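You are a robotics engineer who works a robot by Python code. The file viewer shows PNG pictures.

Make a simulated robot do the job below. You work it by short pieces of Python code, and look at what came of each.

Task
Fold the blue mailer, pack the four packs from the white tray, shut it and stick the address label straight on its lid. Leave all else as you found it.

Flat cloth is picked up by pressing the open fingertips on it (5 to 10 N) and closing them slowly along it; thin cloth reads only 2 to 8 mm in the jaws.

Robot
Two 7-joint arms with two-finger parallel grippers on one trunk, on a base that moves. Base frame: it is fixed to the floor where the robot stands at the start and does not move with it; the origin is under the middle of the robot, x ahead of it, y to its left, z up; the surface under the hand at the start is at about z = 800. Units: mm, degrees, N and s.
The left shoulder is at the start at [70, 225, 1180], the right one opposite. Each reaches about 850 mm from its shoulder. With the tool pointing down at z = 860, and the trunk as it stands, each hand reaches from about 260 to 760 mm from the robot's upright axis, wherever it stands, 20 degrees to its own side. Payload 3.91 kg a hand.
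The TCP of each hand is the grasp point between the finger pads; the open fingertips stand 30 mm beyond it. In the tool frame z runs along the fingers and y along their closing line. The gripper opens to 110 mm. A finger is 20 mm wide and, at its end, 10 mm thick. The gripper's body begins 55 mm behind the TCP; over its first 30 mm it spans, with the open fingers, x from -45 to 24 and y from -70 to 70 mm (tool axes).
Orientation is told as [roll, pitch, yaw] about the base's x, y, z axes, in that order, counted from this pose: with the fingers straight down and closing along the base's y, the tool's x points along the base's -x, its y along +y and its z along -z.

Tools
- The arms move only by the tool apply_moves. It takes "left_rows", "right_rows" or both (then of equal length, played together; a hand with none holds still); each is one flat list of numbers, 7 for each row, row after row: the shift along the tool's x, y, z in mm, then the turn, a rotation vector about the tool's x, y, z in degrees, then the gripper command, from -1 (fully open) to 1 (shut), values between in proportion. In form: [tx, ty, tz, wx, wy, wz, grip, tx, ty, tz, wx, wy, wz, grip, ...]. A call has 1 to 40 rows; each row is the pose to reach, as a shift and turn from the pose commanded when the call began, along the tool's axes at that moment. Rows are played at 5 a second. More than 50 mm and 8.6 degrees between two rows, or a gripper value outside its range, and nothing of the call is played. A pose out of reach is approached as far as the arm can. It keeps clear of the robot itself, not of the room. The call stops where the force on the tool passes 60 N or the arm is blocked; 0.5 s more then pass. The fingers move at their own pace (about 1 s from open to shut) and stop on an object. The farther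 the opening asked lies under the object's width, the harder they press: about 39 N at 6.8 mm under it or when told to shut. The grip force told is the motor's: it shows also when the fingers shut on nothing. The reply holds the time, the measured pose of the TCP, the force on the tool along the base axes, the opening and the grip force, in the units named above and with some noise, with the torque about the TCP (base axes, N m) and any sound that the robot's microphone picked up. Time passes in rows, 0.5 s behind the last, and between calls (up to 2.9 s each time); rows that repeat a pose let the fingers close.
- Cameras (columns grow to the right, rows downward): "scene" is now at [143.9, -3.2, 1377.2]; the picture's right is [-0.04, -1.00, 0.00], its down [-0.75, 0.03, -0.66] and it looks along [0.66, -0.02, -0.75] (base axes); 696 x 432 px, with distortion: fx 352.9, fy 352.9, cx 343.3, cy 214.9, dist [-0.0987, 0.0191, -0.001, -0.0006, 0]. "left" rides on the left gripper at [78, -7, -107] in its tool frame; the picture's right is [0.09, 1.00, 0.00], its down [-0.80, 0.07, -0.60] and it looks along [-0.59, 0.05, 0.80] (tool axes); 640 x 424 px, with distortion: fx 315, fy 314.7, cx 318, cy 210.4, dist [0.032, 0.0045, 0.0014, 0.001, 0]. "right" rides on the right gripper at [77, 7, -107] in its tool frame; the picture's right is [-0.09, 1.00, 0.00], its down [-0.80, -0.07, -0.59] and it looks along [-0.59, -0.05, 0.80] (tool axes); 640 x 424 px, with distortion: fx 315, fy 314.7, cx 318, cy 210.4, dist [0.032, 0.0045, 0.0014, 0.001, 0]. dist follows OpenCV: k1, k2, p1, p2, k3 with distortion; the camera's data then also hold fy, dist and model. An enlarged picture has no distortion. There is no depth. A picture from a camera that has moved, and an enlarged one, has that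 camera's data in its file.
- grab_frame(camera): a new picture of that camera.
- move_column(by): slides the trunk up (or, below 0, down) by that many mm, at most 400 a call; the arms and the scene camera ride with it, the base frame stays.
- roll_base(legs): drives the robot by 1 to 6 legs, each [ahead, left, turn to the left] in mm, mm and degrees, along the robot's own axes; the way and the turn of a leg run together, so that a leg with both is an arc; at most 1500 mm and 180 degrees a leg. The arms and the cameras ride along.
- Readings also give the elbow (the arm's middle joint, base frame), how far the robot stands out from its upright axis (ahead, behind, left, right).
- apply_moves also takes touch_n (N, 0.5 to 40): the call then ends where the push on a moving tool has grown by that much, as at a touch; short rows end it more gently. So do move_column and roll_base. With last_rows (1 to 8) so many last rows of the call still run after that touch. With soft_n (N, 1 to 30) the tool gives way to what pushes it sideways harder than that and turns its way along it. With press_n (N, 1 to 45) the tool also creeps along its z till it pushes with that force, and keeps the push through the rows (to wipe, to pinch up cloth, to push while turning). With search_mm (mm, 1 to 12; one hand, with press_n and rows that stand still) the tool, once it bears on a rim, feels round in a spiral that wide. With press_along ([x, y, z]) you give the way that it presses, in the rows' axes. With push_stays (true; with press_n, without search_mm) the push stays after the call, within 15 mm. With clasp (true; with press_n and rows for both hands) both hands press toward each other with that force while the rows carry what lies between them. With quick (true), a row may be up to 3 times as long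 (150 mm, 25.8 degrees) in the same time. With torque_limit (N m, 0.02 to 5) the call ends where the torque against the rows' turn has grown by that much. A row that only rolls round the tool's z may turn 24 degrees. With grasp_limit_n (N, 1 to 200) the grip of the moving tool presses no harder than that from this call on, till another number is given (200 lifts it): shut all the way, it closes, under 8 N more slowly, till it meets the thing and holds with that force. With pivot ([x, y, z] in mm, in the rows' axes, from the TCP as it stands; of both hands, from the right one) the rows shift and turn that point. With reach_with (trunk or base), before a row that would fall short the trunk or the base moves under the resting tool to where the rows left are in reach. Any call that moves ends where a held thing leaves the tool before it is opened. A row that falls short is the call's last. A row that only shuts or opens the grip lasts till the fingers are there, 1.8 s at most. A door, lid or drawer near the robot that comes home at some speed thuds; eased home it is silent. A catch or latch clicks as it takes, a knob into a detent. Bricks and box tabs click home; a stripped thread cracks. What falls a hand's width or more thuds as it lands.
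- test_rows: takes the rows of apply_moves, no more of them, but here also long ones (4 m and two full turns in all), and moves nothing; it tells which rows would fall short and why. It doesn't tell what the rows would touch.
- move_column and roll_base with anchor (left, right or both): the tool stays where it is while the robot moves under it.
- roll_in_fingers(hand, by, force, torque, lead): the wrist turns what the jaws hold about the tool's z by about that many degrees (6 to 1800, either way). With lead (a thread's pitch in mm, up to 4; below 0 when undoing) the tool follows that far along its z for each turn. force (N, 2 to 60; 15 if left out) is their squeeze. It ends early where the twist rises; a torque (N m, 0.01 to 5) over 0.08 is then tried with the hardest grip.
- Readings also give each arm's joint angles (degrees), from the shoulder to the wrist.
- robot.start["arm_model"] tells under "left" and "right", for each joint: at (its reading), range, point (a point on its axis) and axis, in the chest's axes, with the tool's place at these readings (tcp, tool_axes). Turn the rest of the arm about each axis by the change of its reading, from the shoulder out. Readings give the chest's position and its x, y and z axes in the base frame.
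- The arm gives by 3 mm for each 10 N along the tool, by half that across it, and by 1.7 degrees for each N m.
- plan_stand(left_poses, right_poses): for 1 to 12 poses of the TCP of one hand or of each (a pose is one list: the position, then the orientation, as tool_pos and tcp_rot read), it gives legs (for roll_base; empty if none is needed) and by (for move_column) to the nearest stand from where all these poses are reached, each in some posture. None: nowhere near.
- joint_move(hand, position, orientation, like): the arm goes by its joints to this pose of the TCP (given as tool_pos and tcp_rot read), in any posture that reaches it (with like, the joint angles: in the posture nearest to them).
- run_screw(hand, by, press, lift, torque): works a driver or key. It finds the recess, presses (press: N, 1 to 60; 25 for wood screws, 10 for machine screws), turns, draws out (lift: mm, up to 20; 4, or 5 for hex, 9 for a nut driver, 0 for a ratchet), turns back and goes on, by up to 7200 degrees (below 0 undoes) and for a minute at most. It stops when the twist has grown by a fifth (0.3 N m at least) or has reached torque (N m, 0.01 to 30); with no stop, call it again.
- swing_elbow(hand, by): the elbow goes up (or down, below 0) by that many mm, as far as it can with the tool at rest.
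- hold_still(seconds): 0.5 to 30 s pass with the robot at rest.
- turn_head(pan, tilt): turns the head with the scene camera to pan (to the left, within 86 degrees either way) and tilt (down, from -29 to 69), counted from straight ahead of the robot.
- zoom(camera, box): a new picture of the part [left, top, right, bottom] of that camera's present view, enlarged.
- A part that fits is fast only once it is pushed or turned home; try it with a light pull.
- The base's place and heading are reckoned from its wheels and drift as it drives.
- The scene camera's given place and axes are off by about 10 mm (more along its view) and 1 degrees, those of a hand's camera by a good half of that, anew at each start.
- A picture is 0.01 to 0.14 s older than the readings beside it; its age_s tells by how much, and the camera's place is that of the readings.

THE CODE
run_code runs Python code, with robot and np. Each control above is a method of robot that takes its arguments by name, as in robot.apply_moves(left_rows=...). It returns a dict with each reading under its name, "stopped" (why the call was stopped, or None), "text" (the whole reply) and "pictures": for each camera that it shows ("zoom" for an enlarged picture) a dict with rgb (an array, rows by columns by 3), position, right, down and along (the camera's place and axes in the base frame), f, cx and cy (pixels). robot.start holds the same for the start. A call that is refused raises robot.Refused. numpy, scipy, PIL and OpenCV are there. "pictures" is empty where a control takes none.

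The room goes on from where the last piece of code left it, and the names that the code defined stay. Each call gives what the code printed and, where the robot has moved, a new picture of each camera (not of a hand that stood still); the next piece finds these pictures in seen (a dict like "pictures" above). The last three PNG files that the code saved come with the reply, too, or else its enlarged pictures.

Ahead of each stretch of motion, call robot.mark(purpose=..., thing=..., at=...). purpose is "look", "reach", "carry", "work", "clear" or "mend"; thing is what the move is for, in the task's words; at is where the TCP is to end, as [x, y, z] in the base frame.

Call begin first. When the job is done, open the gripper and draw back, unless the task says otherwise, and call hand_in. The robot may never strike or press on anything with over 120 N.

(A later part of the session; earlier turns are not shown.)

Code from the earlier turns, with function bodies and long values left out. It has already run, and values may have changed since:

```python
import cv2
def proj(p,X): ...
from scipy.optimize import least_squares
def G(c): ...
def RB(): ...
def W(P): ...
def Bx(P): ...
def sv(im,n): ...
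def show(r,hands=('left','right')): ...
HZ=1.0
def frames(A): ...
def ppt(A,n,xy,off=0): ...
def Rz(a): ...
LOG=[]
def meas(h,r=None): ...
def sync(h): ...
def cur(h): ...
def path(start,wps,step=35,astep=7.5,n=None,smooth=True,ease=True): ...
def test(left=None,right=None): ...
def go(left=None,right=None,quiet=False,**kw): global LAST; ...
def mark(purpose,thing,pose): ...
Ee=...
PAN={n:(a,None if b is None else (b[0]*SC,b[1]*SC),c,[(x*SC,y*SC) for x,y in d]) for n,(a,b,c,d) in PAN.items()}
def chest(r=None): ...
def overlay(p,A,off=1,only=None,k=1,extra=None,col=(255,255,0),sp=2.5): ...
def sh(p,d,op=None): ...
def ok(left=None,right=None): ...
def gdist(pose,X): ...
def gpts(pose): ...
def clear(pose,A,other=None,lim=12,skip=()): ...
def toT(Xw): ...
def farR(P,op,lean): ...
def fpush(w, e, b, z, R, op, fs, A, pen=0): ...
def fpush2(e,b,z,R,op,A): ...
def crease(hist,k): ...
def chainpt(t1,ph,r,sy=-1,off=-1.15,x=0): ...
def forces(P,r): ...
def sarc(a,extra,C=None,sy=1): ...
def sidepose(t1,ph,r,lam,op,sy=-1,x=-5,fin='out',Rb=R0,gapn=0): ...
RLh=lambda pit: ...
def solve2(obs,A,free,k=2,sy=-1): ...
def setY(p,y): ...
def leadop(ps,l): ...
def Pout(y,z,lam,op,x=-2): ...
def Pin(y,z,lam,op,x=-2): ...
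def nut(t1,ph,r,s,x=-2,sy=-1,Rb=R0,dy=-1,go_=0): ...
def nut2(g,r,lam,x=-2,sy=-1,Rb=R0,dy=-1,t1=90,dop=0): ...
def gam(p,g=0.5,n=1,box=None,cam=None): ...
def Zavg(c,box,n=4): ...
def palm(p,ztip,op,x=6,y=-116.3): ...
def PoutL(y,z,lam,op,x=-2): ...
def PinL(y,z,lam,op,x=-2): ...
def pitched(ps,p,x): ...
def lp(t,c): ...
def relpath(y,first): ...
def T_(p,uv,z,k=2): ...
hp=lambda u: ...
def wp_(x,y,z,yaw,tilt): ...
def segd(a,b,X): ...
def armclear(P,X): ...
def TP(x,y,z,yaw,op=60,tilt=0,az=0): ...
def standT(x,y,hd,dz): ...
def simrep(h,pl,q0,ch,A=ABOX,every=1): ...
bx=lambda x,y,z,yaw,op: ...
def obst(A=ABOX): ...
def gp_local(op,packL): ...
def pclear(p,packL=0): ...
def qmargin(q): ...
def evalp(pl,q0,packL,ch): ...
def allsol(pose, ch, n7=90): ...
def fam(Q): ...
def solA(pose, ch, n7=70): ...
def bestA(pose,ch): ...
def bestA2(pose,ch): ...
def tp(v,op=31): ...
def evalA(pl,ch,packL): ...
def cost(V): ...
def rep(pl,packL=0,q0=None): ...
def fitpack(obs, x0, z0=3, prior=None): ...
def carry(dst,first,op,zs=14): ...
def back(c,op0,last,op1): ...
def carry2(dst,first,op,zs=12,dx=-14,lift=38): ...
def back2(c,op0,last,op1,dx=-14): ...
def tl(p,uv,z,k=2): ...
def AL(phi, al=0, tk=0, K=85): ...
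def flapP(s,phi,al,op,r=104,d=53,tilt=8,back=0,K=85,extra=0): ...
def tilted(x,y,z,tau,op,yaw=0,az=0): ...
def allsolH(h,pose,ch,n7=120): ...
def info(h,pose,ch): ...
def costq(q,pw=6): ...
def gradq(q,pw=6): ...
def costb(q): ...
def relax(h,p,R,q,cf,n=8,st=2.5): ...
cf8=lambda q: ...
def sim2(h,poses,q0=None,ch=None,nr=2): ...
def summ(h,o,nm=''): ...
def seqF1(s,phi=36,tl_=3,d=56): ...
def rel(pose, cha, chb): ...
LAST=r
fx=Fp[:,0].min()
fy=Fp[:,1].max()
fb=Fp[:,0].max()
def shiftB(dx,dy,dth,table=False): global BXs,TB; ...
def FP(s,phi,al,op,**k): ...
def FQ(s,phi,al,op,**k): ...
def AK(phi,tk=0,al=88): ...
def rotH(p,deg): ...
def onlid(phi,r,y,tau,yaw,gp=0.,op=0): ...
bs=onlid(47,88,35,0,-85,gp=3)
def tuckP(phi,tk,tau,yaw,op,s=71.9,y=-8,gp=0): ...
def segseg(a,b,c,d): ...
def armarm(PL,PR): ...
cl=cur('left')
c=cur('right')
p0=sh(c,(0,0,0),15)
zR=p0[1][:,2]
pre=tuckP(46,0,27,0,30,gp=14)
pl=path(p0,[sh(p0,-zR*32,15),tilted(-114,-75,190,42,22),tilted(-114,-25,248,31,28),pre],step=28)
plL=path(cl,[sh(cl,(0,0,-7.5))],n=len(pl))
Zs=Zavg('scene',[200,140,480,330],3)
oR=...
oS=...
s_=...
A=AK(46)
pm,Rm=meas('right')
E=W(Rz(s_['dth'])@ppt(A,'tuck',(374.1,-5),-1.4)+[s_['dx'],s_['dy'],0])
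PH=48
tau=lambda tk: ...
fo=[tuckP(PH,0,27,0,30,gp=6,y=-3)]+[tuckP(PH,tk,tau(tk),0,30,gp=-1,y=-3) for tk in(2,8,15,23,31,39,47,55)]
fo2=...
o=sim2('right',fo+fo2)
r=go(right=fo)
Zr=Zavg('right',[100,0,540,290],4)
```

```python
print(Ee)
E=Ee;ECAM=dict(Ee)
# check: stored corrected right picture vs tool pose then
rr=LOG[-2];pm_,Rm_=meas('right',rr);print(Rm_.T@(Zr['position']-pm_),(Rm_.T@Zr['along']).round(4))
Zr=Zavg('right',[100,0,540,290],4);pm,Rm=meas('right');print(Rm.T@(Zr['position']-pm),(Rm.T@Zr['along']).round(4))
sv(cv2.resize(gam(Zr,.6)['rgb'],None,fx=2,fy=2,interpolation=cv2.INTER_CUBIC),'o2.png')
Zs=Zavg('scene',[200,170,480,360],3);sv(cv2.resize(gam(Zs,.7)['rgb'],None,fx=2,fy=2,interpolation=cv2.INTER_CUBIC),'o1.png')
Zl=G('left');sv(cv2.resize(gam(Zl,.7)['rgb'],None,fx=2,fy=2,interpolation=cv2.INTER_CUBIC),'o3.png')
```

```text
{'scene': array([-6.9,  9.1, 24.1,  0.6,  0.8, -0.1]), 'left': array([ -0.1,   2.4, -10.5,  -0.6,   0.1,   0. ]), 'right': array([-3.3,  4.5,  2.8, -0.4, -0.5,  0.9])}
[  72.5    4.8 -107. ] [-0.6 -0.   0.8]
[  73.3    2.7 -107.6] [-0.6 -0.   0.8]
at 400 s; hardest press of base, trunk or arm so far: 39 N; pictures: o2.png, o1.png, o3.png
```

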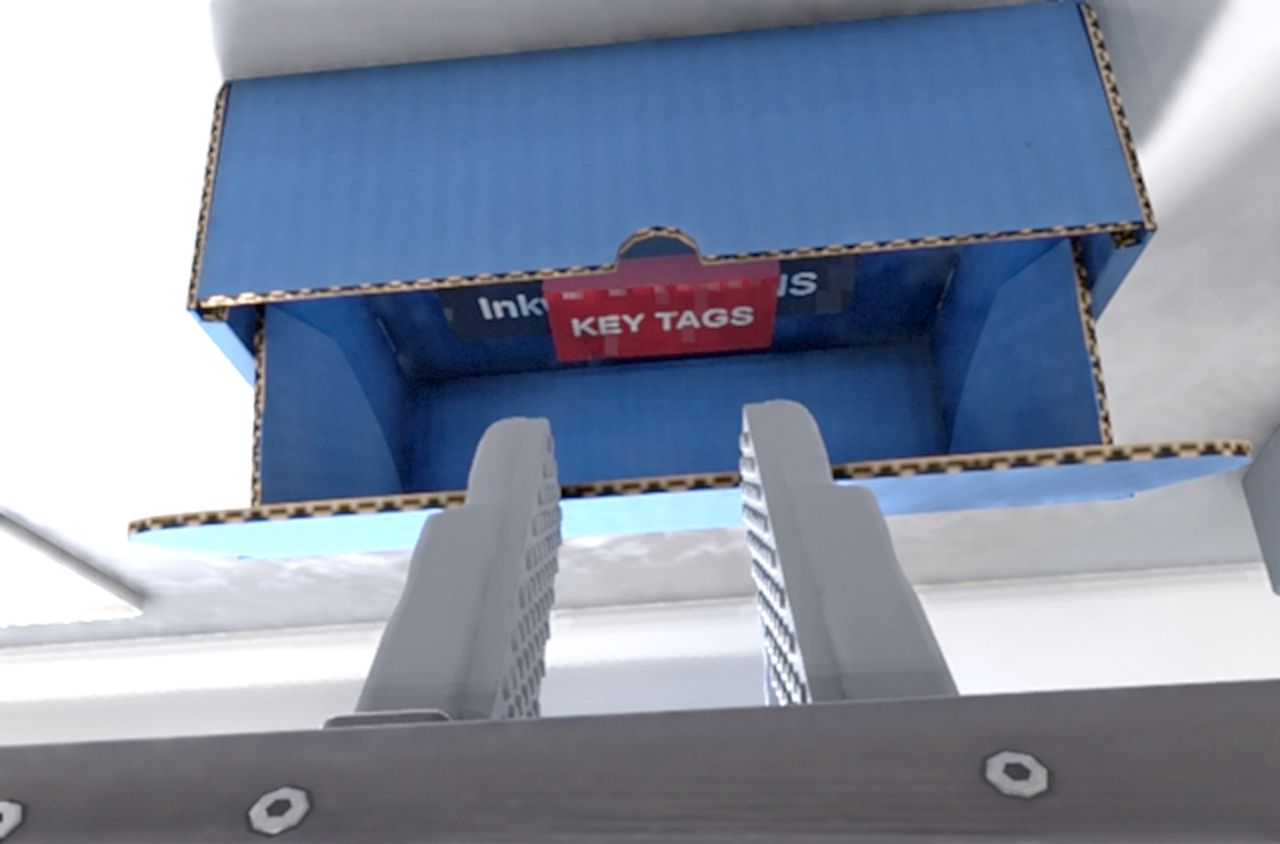

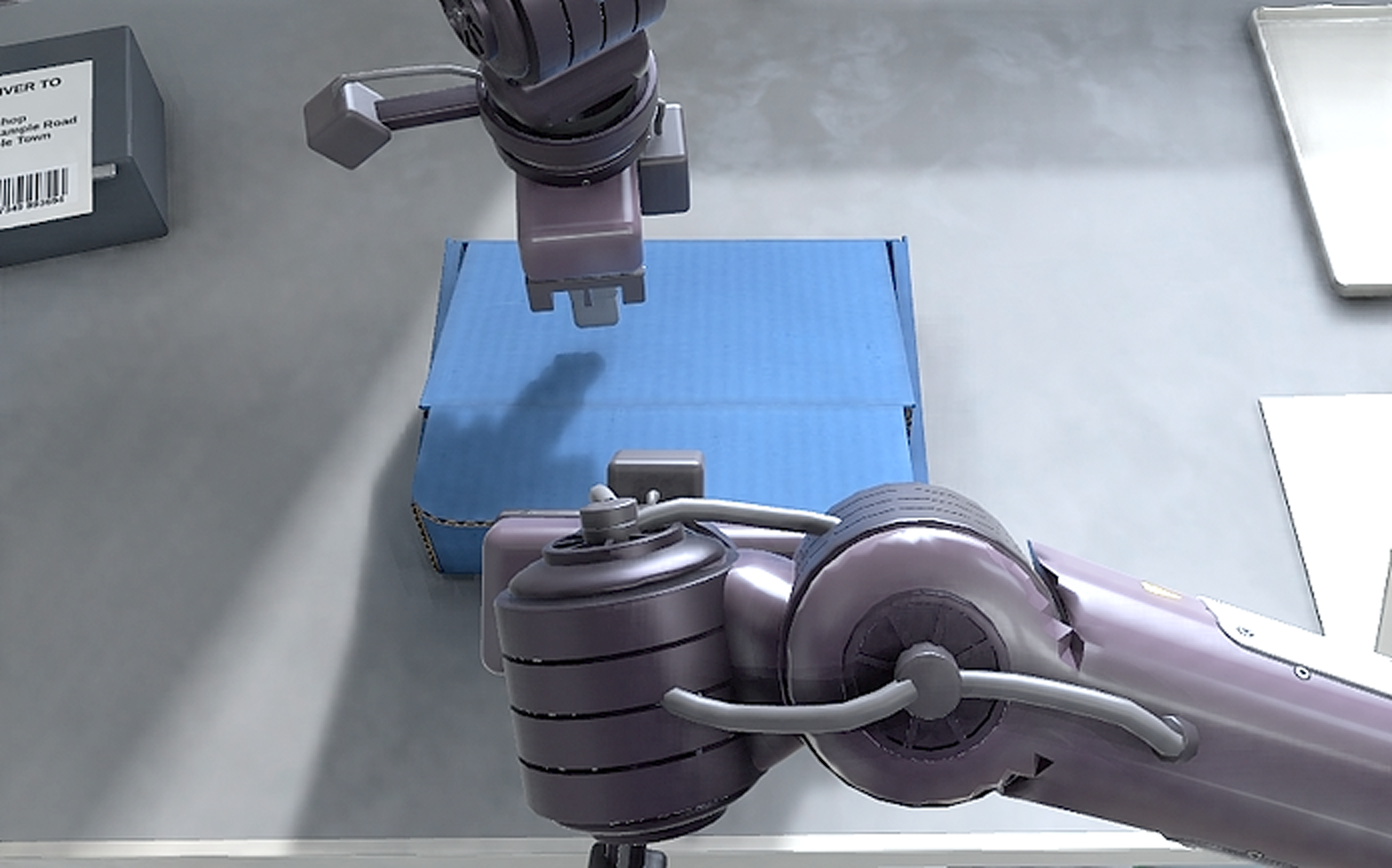

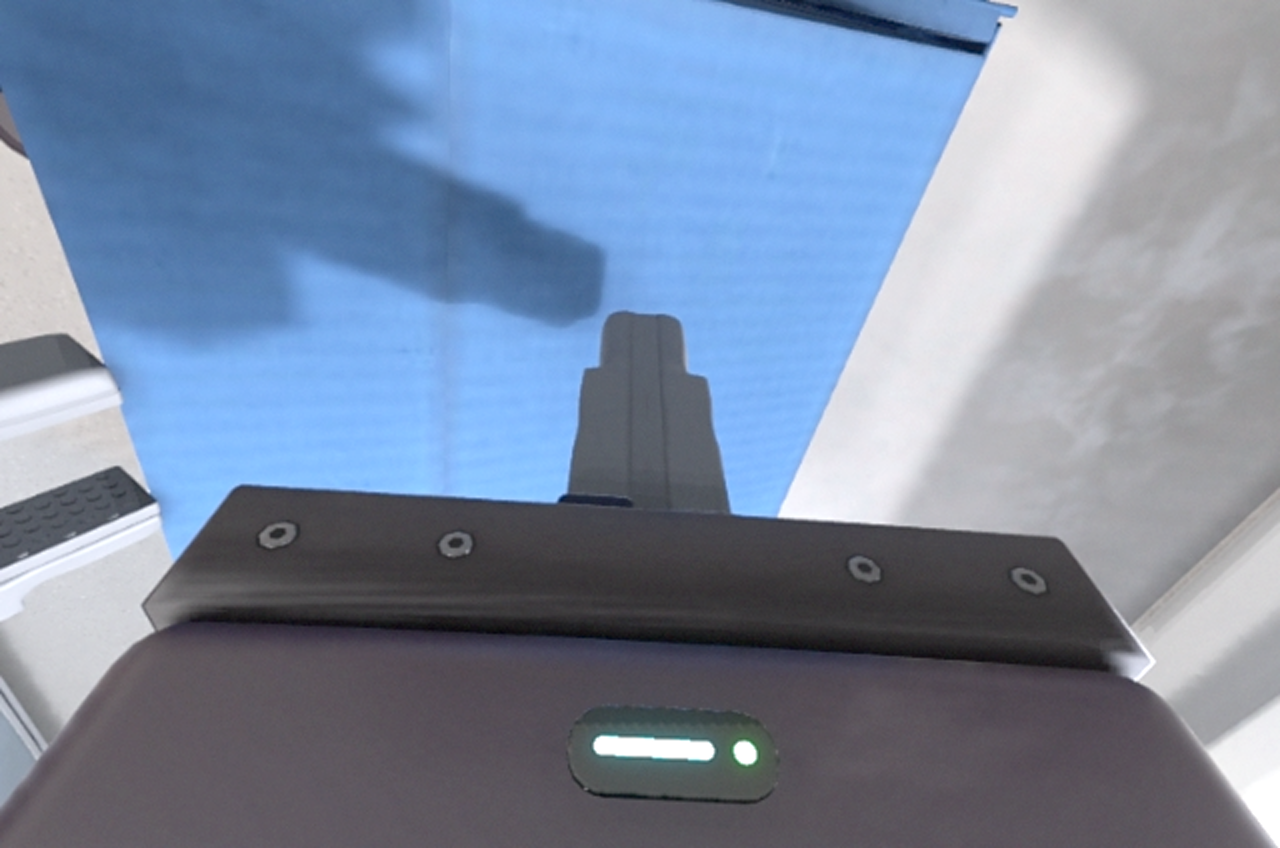

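```python
oR=(Zr,[('F',(fx,-fy),(203,303)),('F',(fx,fy),(1141,224)),('F',(-143.9,0),(657,231)),('tuck',(368.1,-98.2),(131,529)),('tuck',(368.1,98.2),(1250,448)),('lid',(302.2,-109.2),(240,552)),('lid',(302.2,109.2),(1135,491))])
oS=(Zs,[('K',(153.3,117.4),(447,241)),('K',(153.3,-117.4),(906,238)),('lid',(302.2,109.2),(420,408)),('lid',(302.2,-109.2),(915,406)),('F',(fb,fy),(441,572))])
for o in([oR],[oS,oR]): s_=solve2(o,AK(60,10),['dx','dy','dth','lid','tuck']+(['K'] if len(o)>1 else []))
print(LOG[-1]['text'][:0])
```

```text
{'dx': 27.5, 'dy': -0.3, 'dth': 0.3, 'lid': 67.1, 'tuck': 4.9} res [-4. -2.  4. -3.  0. -2.  2. -1. -2.  1.  6. -0. -6. -1.]
{'dx': 28.7, 'dy': -0.6, 'dth': 0.2, 'lid': 65.0, 'tuck': 5.2, 'K': 90.3} res [  5.   2. -11.   3.  -1.   0.  -6.   1.   2.   1.  -2.   0.   0.   1.   0.   1.  -2.  -1.   1.   1.   3.   0.  -5.   0.]
at 400 s; hardest press of base, trunk or arm so far: 39 N; pictures: none, as the robot has not moved
```

```python
shiftB(28.5,-0.5,0.25);KK=90
sync('left');sync('right');cr=cur('right');tipR=cr[0]+30*cr[1][:,2];print('right tip',tipR,'tuck edge',ppt(AK(65.4,5.2),'tuck',(374.1,0),-1.4))
c0,Rc0=chest();qL=np.array(LAST['left_joint angles']);qR=np.array(LAST['right_joint angles'])
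for ddz in(0,-80,-130,-180):
    ch=(c0+[0,0,ddz],Rc0);print('ddz',ddz)
    for tl_ in(0,8,15):
        pl=path(cur('left'),[tilted(70,10,125,tl_,0,-88),tilted(100,-3,95,tl_,0,-90),tilted(97,-3,50,tl_,0,-90),tilted(65,-3,50,tl_,0,-90),tilted(65,-3,15,tl_,0,-90)])
        o=sim2('left',[cur('left')]*3+pl,qL,ch);summ('left',o,str(tl_));print('      min q4',min(x[0][3] for x in o).round(0))
    pr_=[cr]*4+[tilted(*tipR,t,30) for t in(40,45,50)]+[sh(tuckP(52,tk,50,0,30,y=-3),(-28,0,0)) for tk in(50,65,80,95,110)]+[sh(tuckP(66,110,55,0,30,y=-3,s=38),(-28,0,0))]
    o=sim2('right',pr_,qR,ch,nr=3);summ('right',o);print('     ',[round(qmargin(x[0])) for x in o])
```

```text
right tip [-129.4   -3.3  164.2] tuck edge [-126.8    0.   165.6]
ddz 0
    l 0 err 477.6 mg 0 qend [114, 16, -147, 121, -6, 8, 116] elb y 61.0 261.0 z 477.0 board 254
      min q4 2.0
    l 8 err 24.9 mg 0 qend [61, -19, -147, 5, -43, 31, 57] elb y 79.0 226.0 z 433.0 board 252
      min q4 5.0
    l 15 err 0.3 mg 8 qend [59, -8, -90, 18, -47, -19, 19] elb y 95.0 226.0 z 433.0 board 263
      min q4 13.0
    r  err 0.2 mg 21 qend [56, 10, -126, 90, 29, -79, 97] elb y -361.0 -299.0 z 338.0 board 224
      [28, 28, 28, 28, 29, 29, 27, 26, 29, 30, 30, 32, 21]
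ddz -80
    l 0 err 88.2 mg 0 qend [79, -14, -147, 26, -47, 40, 64] elb y 90.0 244.0 z 432.0 board 249
      min q4 19.0
    l 8 err 0.2 mg 10 qend [74, -6, -111, 30, -61, 3, 41] elb y 109.0 244.0 z 416.0 board 258
      min q4 23.0
    l 15 err 0.1 mg 10 qend [74, 3, -106, 46, -56, -11, 45] elb y 164.0 244.0 z 414.0 board 266
      min q4 42.0
    r  err 0.2 mg 17 qend [63, 17, -116, 105, 1, -87, 113] elb y -363.0 -323.0 z 235.0 board 186
      [17, 17, 17, 17, 19, 20, 20, 19, 22, 24, 27, 30, 28]
ddz -130
    l 0 err 12.0 mg 0 qend [83, -14, -139, 27, -57, 37, 55] elb y 90.0 249.0 z 406.0 board 243
      min q4 21.0
    l 8 err 0.1 mg 5 qend [81, -1, -110, 42, -65, 2, 46] elb y 133.0 249.0 z 400.0 board 265
      min q4 34.0
    l 15 err 0.1 mg 5 qend [80, 6, -106, 55, -61, -10, 50] elb y 177.0 249.0 z 397.0 board 266
      min q4 50.0
    r  err 0.2 mg 9 qend [61, 21, -105, 112, -6, -90, 110] elb y -362.0 -295.0 z 178.0 board 165
      [9, 10, 10, 10, 13, 14, 15, 14, 17, 20, 22, 25, 25]
ddz -180
    l 0 err 5.2 mg 0 qend [89, -10, -127, 32, -67, 30, 49] elb y 94.0 247.0 z 386.0 board 243
      min q4 25.0
    l 8 err 0.1 mg 5 qend [90, 1, -115, 51, -65, 9, 54] elb y 143.0 247.0 z 394.0 board 262
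      min q4 41.0
    l 15 err 0.0 mg 5 qend [88, 7, -110, 62, -63, -5, 56] elb y 181.0 247.0 z 388.0 board 266
      min q4 55.0
    r  err 0.2 mg 2 qend [56, 23, -94, 118, -9, -95, 103] elb y -362.0 -262.0 z 127.0 board 142
      [2, 2, 2, 3, 5, 7, 9, 8, 11, 14, 17, 20, 20]
at 400 s; hardest press of base, trunk or arm so far: 39 N; pictures: none, as the robot has not moved
```

```python
Hc=np.array([77.3,-3,78.9])
def hook(tl_,gp=0,a=13,dx=0):
    t=np.radians(tl_);zd=np.array([np.sin(t),0,-np.cos(t)]);n=np.array([np.cos(t),0,np.sin(t)])
    return tilted(*(Hc+[dx,0,0]+(10+gp)*n+a*zd),tl_,0,-90)
def phi_stop(p,dx=0):
    for ph in np.arange(35,95,.5):
        A=AK(ph);R,t=frames(A)['lid'];X=(gpts(p)-[dx,0,0]-t)@R
        k=(X[:,0]>175)&(X[:,0]<302)&(abs(X[:,1])<109)
        if (X[k,2]<HZ-1.4).all(): return ph
print([(t,phi_stop(hook(t))) for t in(12,15,18,22,26,30,35,45,52,55)])
apL=path(cur('left'),[tilted(60,10,128,12,0,-88),sh(hook(18,8),(0,0,32)),hook(18,5)],step=28)
apR=path(cr,[tilted(*tipR,48,30)],n=len(apL))
print([clear(p,AK(65.4,5),other=q_,lim=20) for p,q_ in zip(apL,apR)])
ST=[(65,12,-4,18),(65,20,-9,18),(63.5,28,-15,18),(62,36,-21,18),(60,43,-26,17),(58,50,-30,17),(56,58,-33,16),(55,66,-35,16),(55,74,-35,16),(55,82,-35,16),(55,90,-35,16),(55,97,-35,17),(55,104,-35,18),(55,110,-35,19)]
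fL=[hook(t,dx=dx) for ph,tk,dx,t in ST];fR=[sh(tuckP(ph,tk,48,0,30,y=-3),(dx,0,0)) for ph,tk,dx,t in ST]
eL=[hook(t,dx=-35) for t in(23,27,31)];eR=[fR[-1]]*3
e2L=[hook(t,dx=-35) for t in(37,43,49,55)]
oL=sim2('left',apL+fL+eL+e2L);oR=sim2('right',apR+fR+eR);summ('left',oL);summ('right',oR)
print([round(qmargin(x[0])) for x in oL]);print([round(armarm(a[3],b[3])) for a,b in zip(oL,oR)]);print([round(gdist(a,gpts(b))[0]) for a,b in zip(apL+fL+eL,apR+fR+eR)])
test(left=apL+fL+eL,right=apR+fR+eR)
```

```text
[(12, np.float64(46.0)), (15, np.float64(49.0)), (18, np.float64(52.0)), (22, np.float64(56.0)), (26, np.float64(60.0)), (30, np.float64(64.0)), (35, np.float64(69.0)), (45, np.float64(79.5)), (52, np.float64(86.5)), (55, np.float64(89.5))]
['', '', '', '', 'K/f-:16 lid/f-:16', 'K/f-:5 lid/f-:5']
    l  err 0.2 mg 19 qend [42, 19, -92, 71, 22, -51, -15] elb y 147.0 271.0 z 368.0 board 266
    r  err 0.2 mg 28 qend [46, 16, -111, 93, 33, -76, 78] elb y -360.0 -328.0 z 347.0 board 229
[19, 21, 24, 22, 21, 19, 22, 24, 26, 27, 28, 29, 28, 28, 29, 29, 29, 30, 30, 31, 33, 36, 38, 41, 42, 43, 42]
[128, 142, 147, 138, 128, 116, 122, 133, 138, 142, 142, 141, 139, 138, 137, 135, 132, 126, 119, 112, 100, 90, 75]
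[86, 98, 114, 132, 127, 122, 117, 120, 120, 119, 118, 114, 112, 108, 105, 101, 96, 90, 83, 77, 71, 66, 59]
test: every row is in reach
at 400 s; hardest press of base, trunk or arm so far: 39 N; pictures: scene
```

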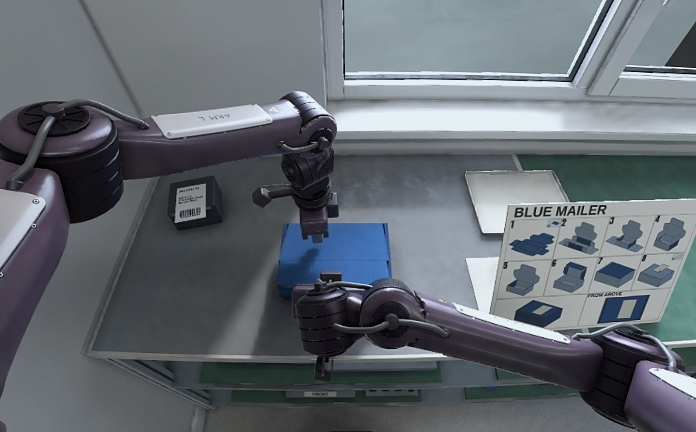

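```python
apL=path(cur('left'),[tilted(60,10,128,12,0,-88),sh(hook(18,9),(0,0,32)),hook(18,5)],step=22)
apR=path(cr,[tilted(*tipR,48,30)],n=len(apL))
mark('mend','back wall of the blue mailer',apL[-1])
r=go(left=apL,right=apR)
A=AK(65.4,5.2)
Zl=Zavg('left',[0,0,640,300],4);sv(overlay(gam(Zl,.7),A,k=2,only=['F','K','lid','tuck','sL'],sp=4,off=-1.4),'o3.png')
Zr=Zavg('right',[100,0,540,290],4);sv(overlay(gam(Zr,.7),A,k=2,only=['F','K','lid','tuck','dL','dR'],sp=4,off=0),'o2.png')
```

```text
t 402.0 stopped: None
l tcp [88.3 -1.8 98.5] tip [97.3 -1.8 69.9] rpyB [ 17.5   0.1 -90. ] F [ 1.5 -1.   2.1] T [-0.03, 0.17, -0.01] op 0.1 gf 28.7
   q [72.5, -4.5, -116.5, 33.4, -48.8, -2.9, 45.6] elbow [-202.2  146.2  485.5]
r tcp [-152.5   -2.6  183.7] tip [-130.4   -2.5  163.4] rpyB [  0.1 -47.5  -0.1] F [0.5 0.1 0.4] T [0.05, 0.0, 0.0] op 29.7 gf 0.0
   q [53.2, 20.1, -103.6, 108.6, -15.2, -87.6, 117.9] elbow [-260.2 -348.2  406.3]
  > left joints allow a turn about the tool's z of: [240.0, -250.0]
  > right joints allow a turn about the tool's z of: [140.0, -350.0]
  > hardest press of base, trunk or arm so far: 39 N
  > stops so far: 3
at 402 s; hardest press of base, trunk or arm so far: 39 N; pictures: scene, right, left, o3.png, o2.png
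```

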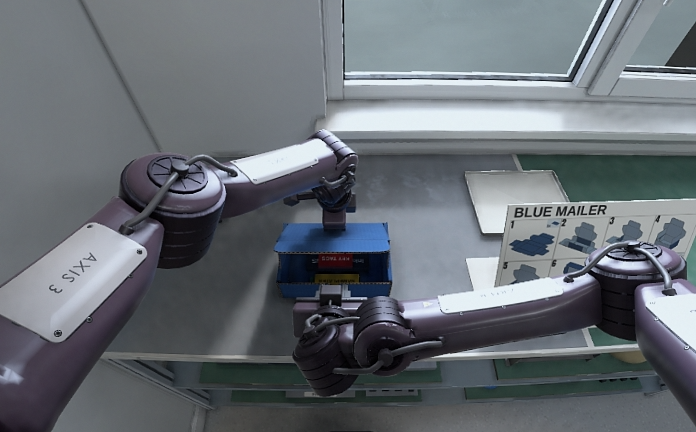

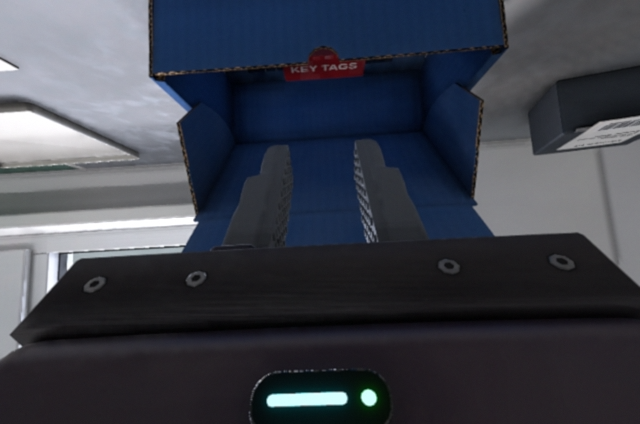

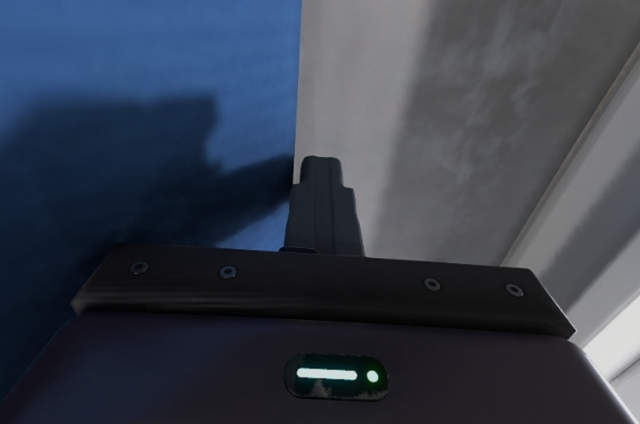

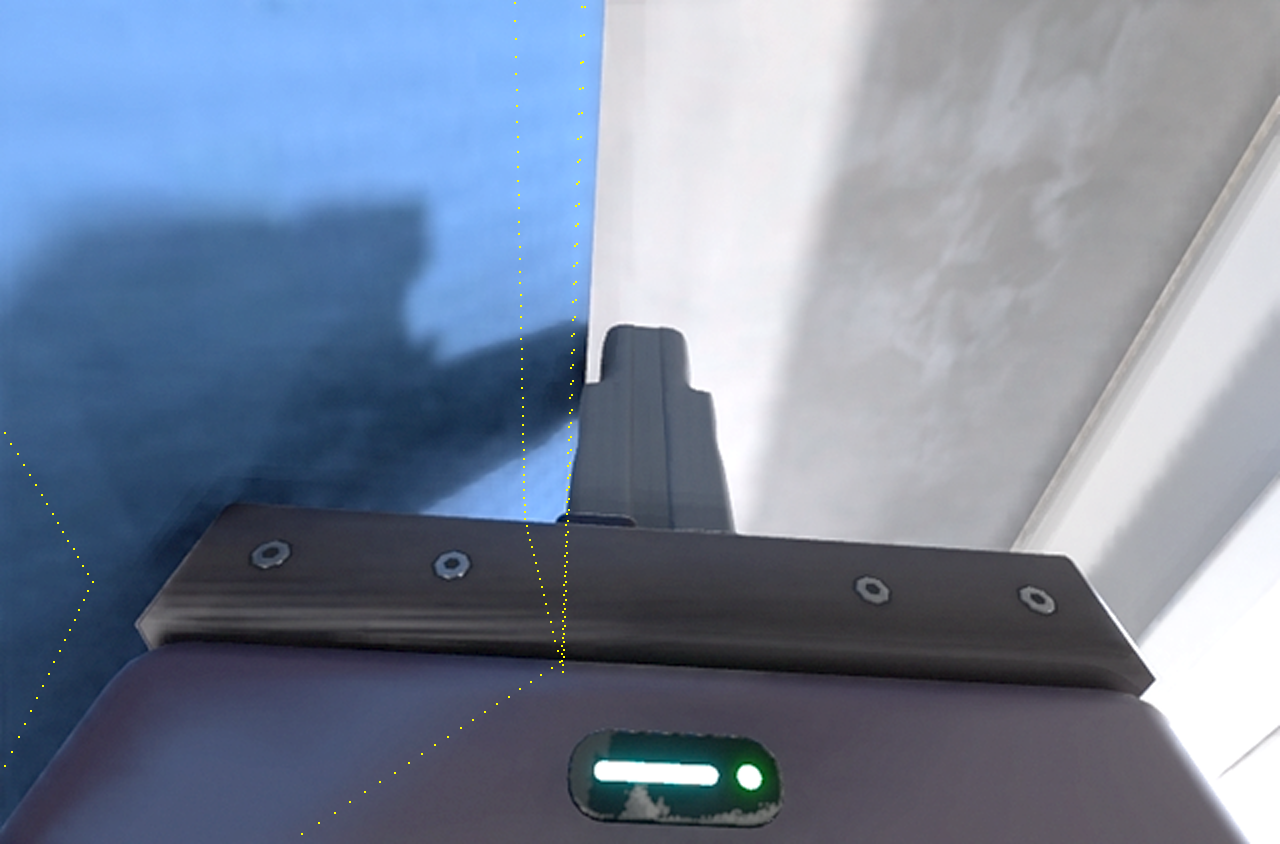

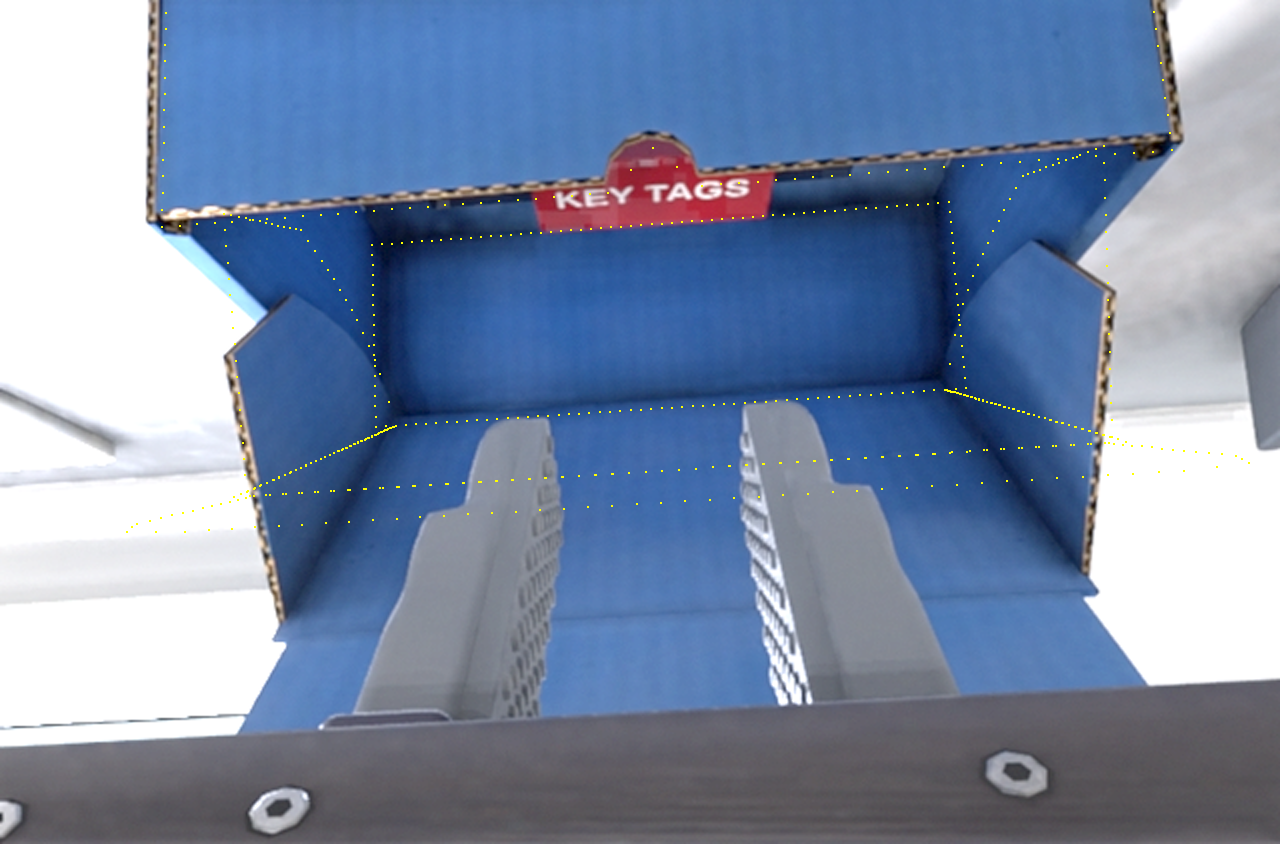

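```python
Zs=Zavg('scene',[200,170,480,360],3);sv(cv2.resize(gam(Zs,.7)['rgb'],None,fx=2,fy=2,interpolation=cv2.INTER_CUBIC),'o1.png')
oR=(Zr,[('F',(fx,-fy),(163,216)),('F',(fx,fy),(1167,139)),('F',(-143.9,0),(653,135)),('dR',(271.4,-177.6),(228,357)),('dL',(271.4,177.6),(1111,292)),('dR',(217.3,-177.6),(290,295)),('dL',(217.3,177.6),(1034,241)),('lid',(302.2,-109.2),(275,640)),('lid',(302.2,109.2),(1096,593))])
s_=solve2([oR],AK(48,0),['dx','dy','dth','lid','dL','dR','K'])
for r_ in LOG[-7:]: print(r_['time'],'L',np.array(r_['left_force'])@RB(),np.round(np.array(r_['left_wrist_torque'])@RB(),2).tolist(),'R',np.array(r_['right_force'])@RB(),[l for l in r_['text'].split('\n') if 'sound' in l or 'hear' in l])
print(phi_stop(cur('left')))
```

```text
{'dx': -2.2, 'dy': -0.1, 'dth': -0.0, 'lid': 52.7, 'dL': 88.3, 'dR': 87.5, 'K': 87.2} res [-7.  5.  9.  4. -2.  6. -2. -3.  0.  1.  2.  2. -0.  3. -1. -1.  1.  1.]
382.2 L [ 0.6  3.9 -0.2] [-0.01, -0.0, 0.11] R [-0.1 -4.  -0.2] []
387.0 L [3.1 3.9 4.1] [0.04, -0.03, 0.21] R [-1.4 -3.7 -0.9] []
388.2 L [-0.2  3.8  2.8] [-0.02, 0.32, 0.15] R [ 0.3 -1.8 -1.8] []
393.0 L [ 0.5  0.2 -0.1] [-0.02, 0.03, 0.0] R [-0.7 -0.2 -1.2] []
397.3 L [-0.1 -1.1  4. ] [0.01, 0.03, 0.01] R [ 0.3 -0.2  0.2] []
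399.6 L [ 0.1 -0.5 -0.6] [-0.01, -0.01, -0.03] R [-0.8  0.7  1. ] []
402.0 L [ 1.5 -1.   2.1] [-0.03, 0.17, -0.01] R [0.5 0.1 0.4] []
49.0
at 402 s; hardest press of base, trunk or arm so far: 39 N; pictures: o1.png
```

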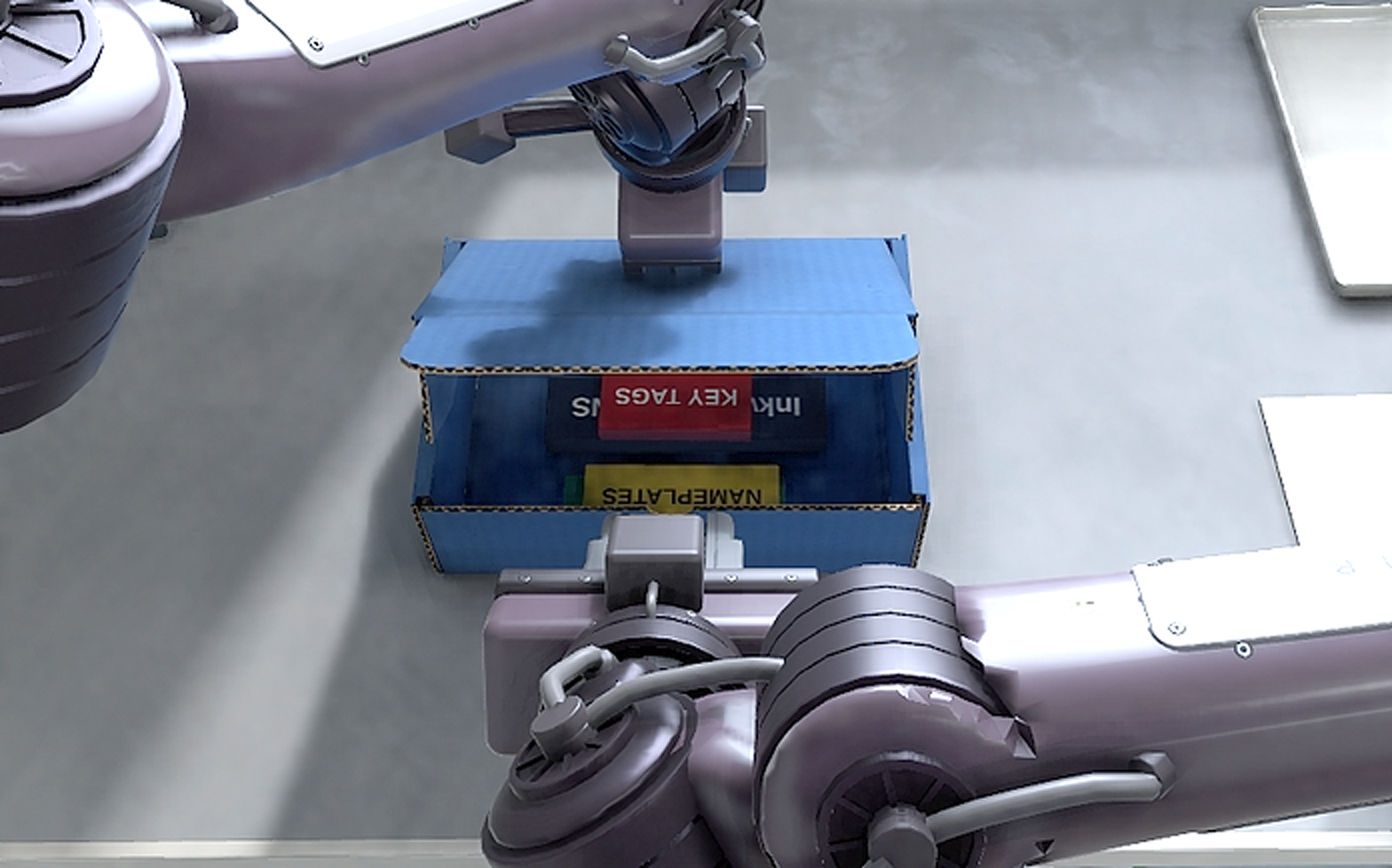

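```python
sync('right');sync('left');cr=cur('right')
pre=sh(tuckP(50,2,42,0,30,gp=13,y=-3),(1,0,0))
pl=path(cr,[tilted(-128,-3,205,45,30),pre],n=5);print([clear(p,AK(50,2),other=cur('left'),lim=25) for p in pl]);ok(right=pl)
mark('mend','tuck flap of the blue mailer',pre)
r=go(right=pl)
Zr=Zavg('right',[100,0,540,290],4);sv(overlay(gam(Zr,.7),AK(50,2),k=2,only=['F','K','lid','tuck','dL','dR'],sp=4,off=0),'o2.png')
```

```text
['', '', 'tuck/f+:23', 'tuck/f+:15', 'tuck/f+:11']
t 403.5 stopped: None
r tcp [-120.8   -3.6  249. ] tip [-100.7   -3.5  226.7] rpyB [ -0.2 -42.1   0.5] F [-0.5  0.7  0. ] T [0.03, -0.01, -0.02] op 29.7 gf 0.0
   q [35.7, 21.6, -73.4, 113.6, -20.2, -90.9, 94.2] elbow [-312.7 -351.9  355.1]
  > right joints allow a turn about the tool's z of: [150.0, -110.0]
  > hardest press of base, trunk or arm so far: 39 N
  > stops so far: 3
at 403 s; hardest press of base, trunk or arm so far: 39 N; pictures: scene, right, o2.png
```

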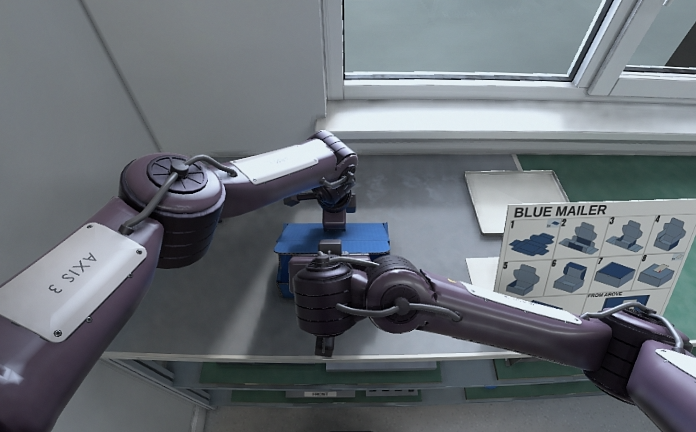

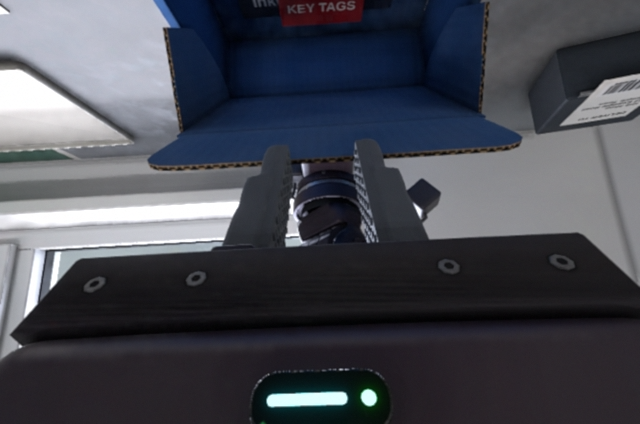

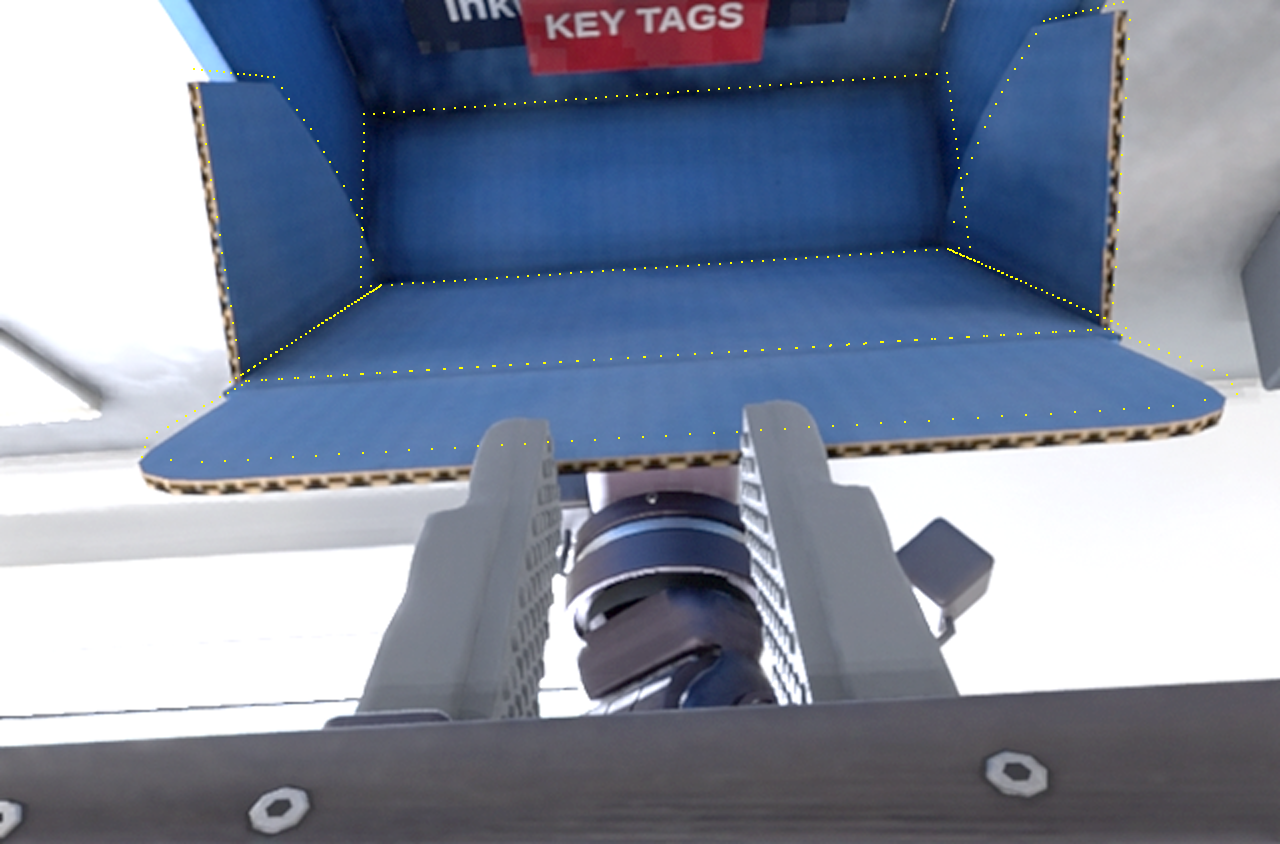

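```python
oR2=(Zr,[('dR',(271.4,-177.6),(194,84)),('dL',(271.4,177.6),(1121,11)),('lid',(302.2,-109.2),(224,394)),('lid',(302.2,109.2),(1120,337)),('tuck',(368.1,-98.2),(141,471)),('tuck',(368.1,98.2),(1222,408)),('tuck',(374.1,-84.3),(172,488)),('tuck',(374.1,84.3),(1190,428))])
oS=(Zs,[('K',(153.3,117.4),(446,240)),('K',(153.3,-117.4),(906,237)),('lid',(302.2,109.2),(413,318)),('lid',(302.2,-109.2),(917,316)),('F',(fb,fy),(441,572)),('F',(fb,-fy),(916,568)),('F',(fx,fy),(420,508)),('F',(fx,-fy),(924,506))])
for o,fr in(([oR2],['dx','dy','dth','lid','tuck','dL','dR']),([oR,oR2,oS],['dx','dy','dth','lid','tuck','dL','dR','K'])):
    s_=solve2(o,AK(50,0),fr);A=AK(50,0);A.update({k:v for k,v in s_.items() if k in A})
    pm,Rm=meas('right');Eg=W(Rz(s_['dth'])@ppt(A,'tuck',(374.1,-3),-1.4)+[s_['dx'],s_['dy'],0]);print('tuck edge in tool frame',Rm.T@(Eg-pm),Bx(Eg),'hinge',ppt(A,'lid',(153.3,0),0)+[s_['dx'],0,0])
```

```text
{'dx': -4.5, 'dy': -1.2, 'dth': 0.3, 'lid': 47.6, 'tuck': 5.1, 'dL': 90.8, 'dR': 90.9} res [ -0.  -6.  -0.  -5.  -2.   5.   4.   6. -11.   5.  13.   3.  17.  -6. -20.  -4.]
tuck edge in tool frame [-2.  -1.1 36.3] [-94.9  -4.6 223.4] hinge [71.4  0.  78.4]
{'dx': -1.2, 'dy': -0.9, 'dth': 0.2, 'lid': 48.1, 'tuck': 2.8, 'dL': 89.4, 'dR': 89.5, 'K': 90.6} res [ -9.   9.   3.   6.  -6.   9.  -2.   3.  -2.   6.   2.   3.  -1.   2.  -6.   8.   2.   9.  -1.  -9.   3.  -6.   1.  -2.   3.  -0.  -4.   3.   8.   2.  24.  -8. -24.  -4.   6.   7. -10.   6.  -1.
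   7.  -3.   5.   3.   5. -11.   7.  -1.   4.  -4.   3.]
tuck edge in tool frame [-2.7 -0.7 38.1] [-93.3  -4.2 222.5] hinge [74.   0.  78.4]
at 403 s; hardest press of base, trunk or arm so far: 39 N; pictures: none, as the robot has not moved
```

```python
def tuckfit(Z,umin,umax,uv_edge,A0):
    def P(x,pts,off_=0):
        A=dict(A0);A['lid']=x[2];return W(np.array([ppt(A,'tuck',q_,off_) for q_ in pts])+[x[0],x[1],0])
    poly=np.array(PAN['tuck'][3])
    def f(x):
        uv=(proj(Z,P(x,poly))+.5)*2-.5;e=(proj(Z,P(x,[(374.1,-30),(374.1,30)]))+.5)*2-.5
        return [uv[:,0].min()-umin,uv[:,0].max()-umax,np.interp(uv_edge[0],e[:,0],e[:,1])-uv_edge[1]]
    x=least_squares(f,[0,0,A0['lid']]).x;return x,P(x,[(374.1,-3)],-1.4)[0]
x_,Eg=tuckfit(Zr,139,1224,(650,463),AK(50,0));print(x_,Rm.T@(Eg-pm),Bx(Eg))
```

```text
[-1.  -1.4 49.3] [-4.7 -0.9 38.5] [-91.5  -4.4 223.5]
at 403 s; hardest press of base, trunk or arm so far: 39 N; pictures: none, as the robot has not moved
```

```python
shiftB(-1,-1.2,0.1);sync('left');sync('right');cr=cur('right');cl=cur('left')
# offsets between the reading and what the hand camera shows
pc=(cr[0]+cr[1]@np.array([-6,0,8.5]),cr[1],30);oR_=pc[0]-tuckP(49.3,0,42,0,30,y=-2)[0];oR_[1]=0;print('right offset',oR_)
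oL_=cl[0]+cl[1]@np.array([0,-3.,0])-hook(17.5)[0];print('left offset',oL_,cl[1][:,1])
oL_[1]=1
def RP(ph,tk,t,gp=-2.5,**k): return sh(tuckP(ph,tk,t,0,30,gp=gp,y=-2,**k),oR_)
def LP(t,gp=0): return sh(hook(t,gp),oL_)
fR=[RP(49.3,0,42,gp=4),RP(49.5,0,42,gp=-2)]+[RP(ph,tk,42+tk*.06,gp=-3) for ph,tk in((50,5),(50.5,12),(51,20),(52,28),(53,36),(53.5,45))]
fL=[LP(17.5,1),LP(17.5,-.5)]+[LP(17.5,-1)]*6
ok(left=fL,right=fR)
mark('work','tuck flap of the blue mailer',RP(55,110,48))
r=go(left=fL,right=fR,touch_n=22)
Zr=Zavg('right',[100,0,540,290],4);sv(overlay(gam(Zr,.7),AK(53.5,45),k=2,only=['F','K','lid','tuck','dL','dR'],sp=4,off=0),'o2.png')
```

```text
right offset [1. 0. 1.]
left offset [ 4.3  2.2 -0.7] [ 1.  -0.   0.3]
t 407.4 stopped: None
l tcp [ 87.9  -0.5 100.5] tip [97.3 -0.4 72. ] rpyB [ 18.3   0.2 -89.6] F [ 9.8  0.5 -1.3] T [0.02, -0.19, -0.05] op 0.1 gf 28.6
   q [72.6, -4.2, -116.3, 34.3, -48.5, -4.1, 46.3] elbow [-199.3  151.7  486.1]
r tcp [-141.2   -0.5  181.2] tip [-120.1   -0.5  159.9] rpyB [ -0.1 -44.7   0.1] F [-13.5  -0.8   6.6] T [-0.09, 0.21, -0.15] op 29.5 gf 0.0
   q [48.4, 21.3, -97.1, 107.1, -12.6, -85.2, 108.9] elbow [-274.  -350.3  392.7]
  > left joints allow a turn about the tool's z of: [240.0, -250.0]
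  > right joints allow a turn about the tool's z of: [190.0, -310.0]
  > hardest press of base, trunk or arm so far: 39 N
  > stops so far: 3
at 407 s; hardest press of base, trunk or arm so far: 39 N; pictures: scene, right, o2.png
```

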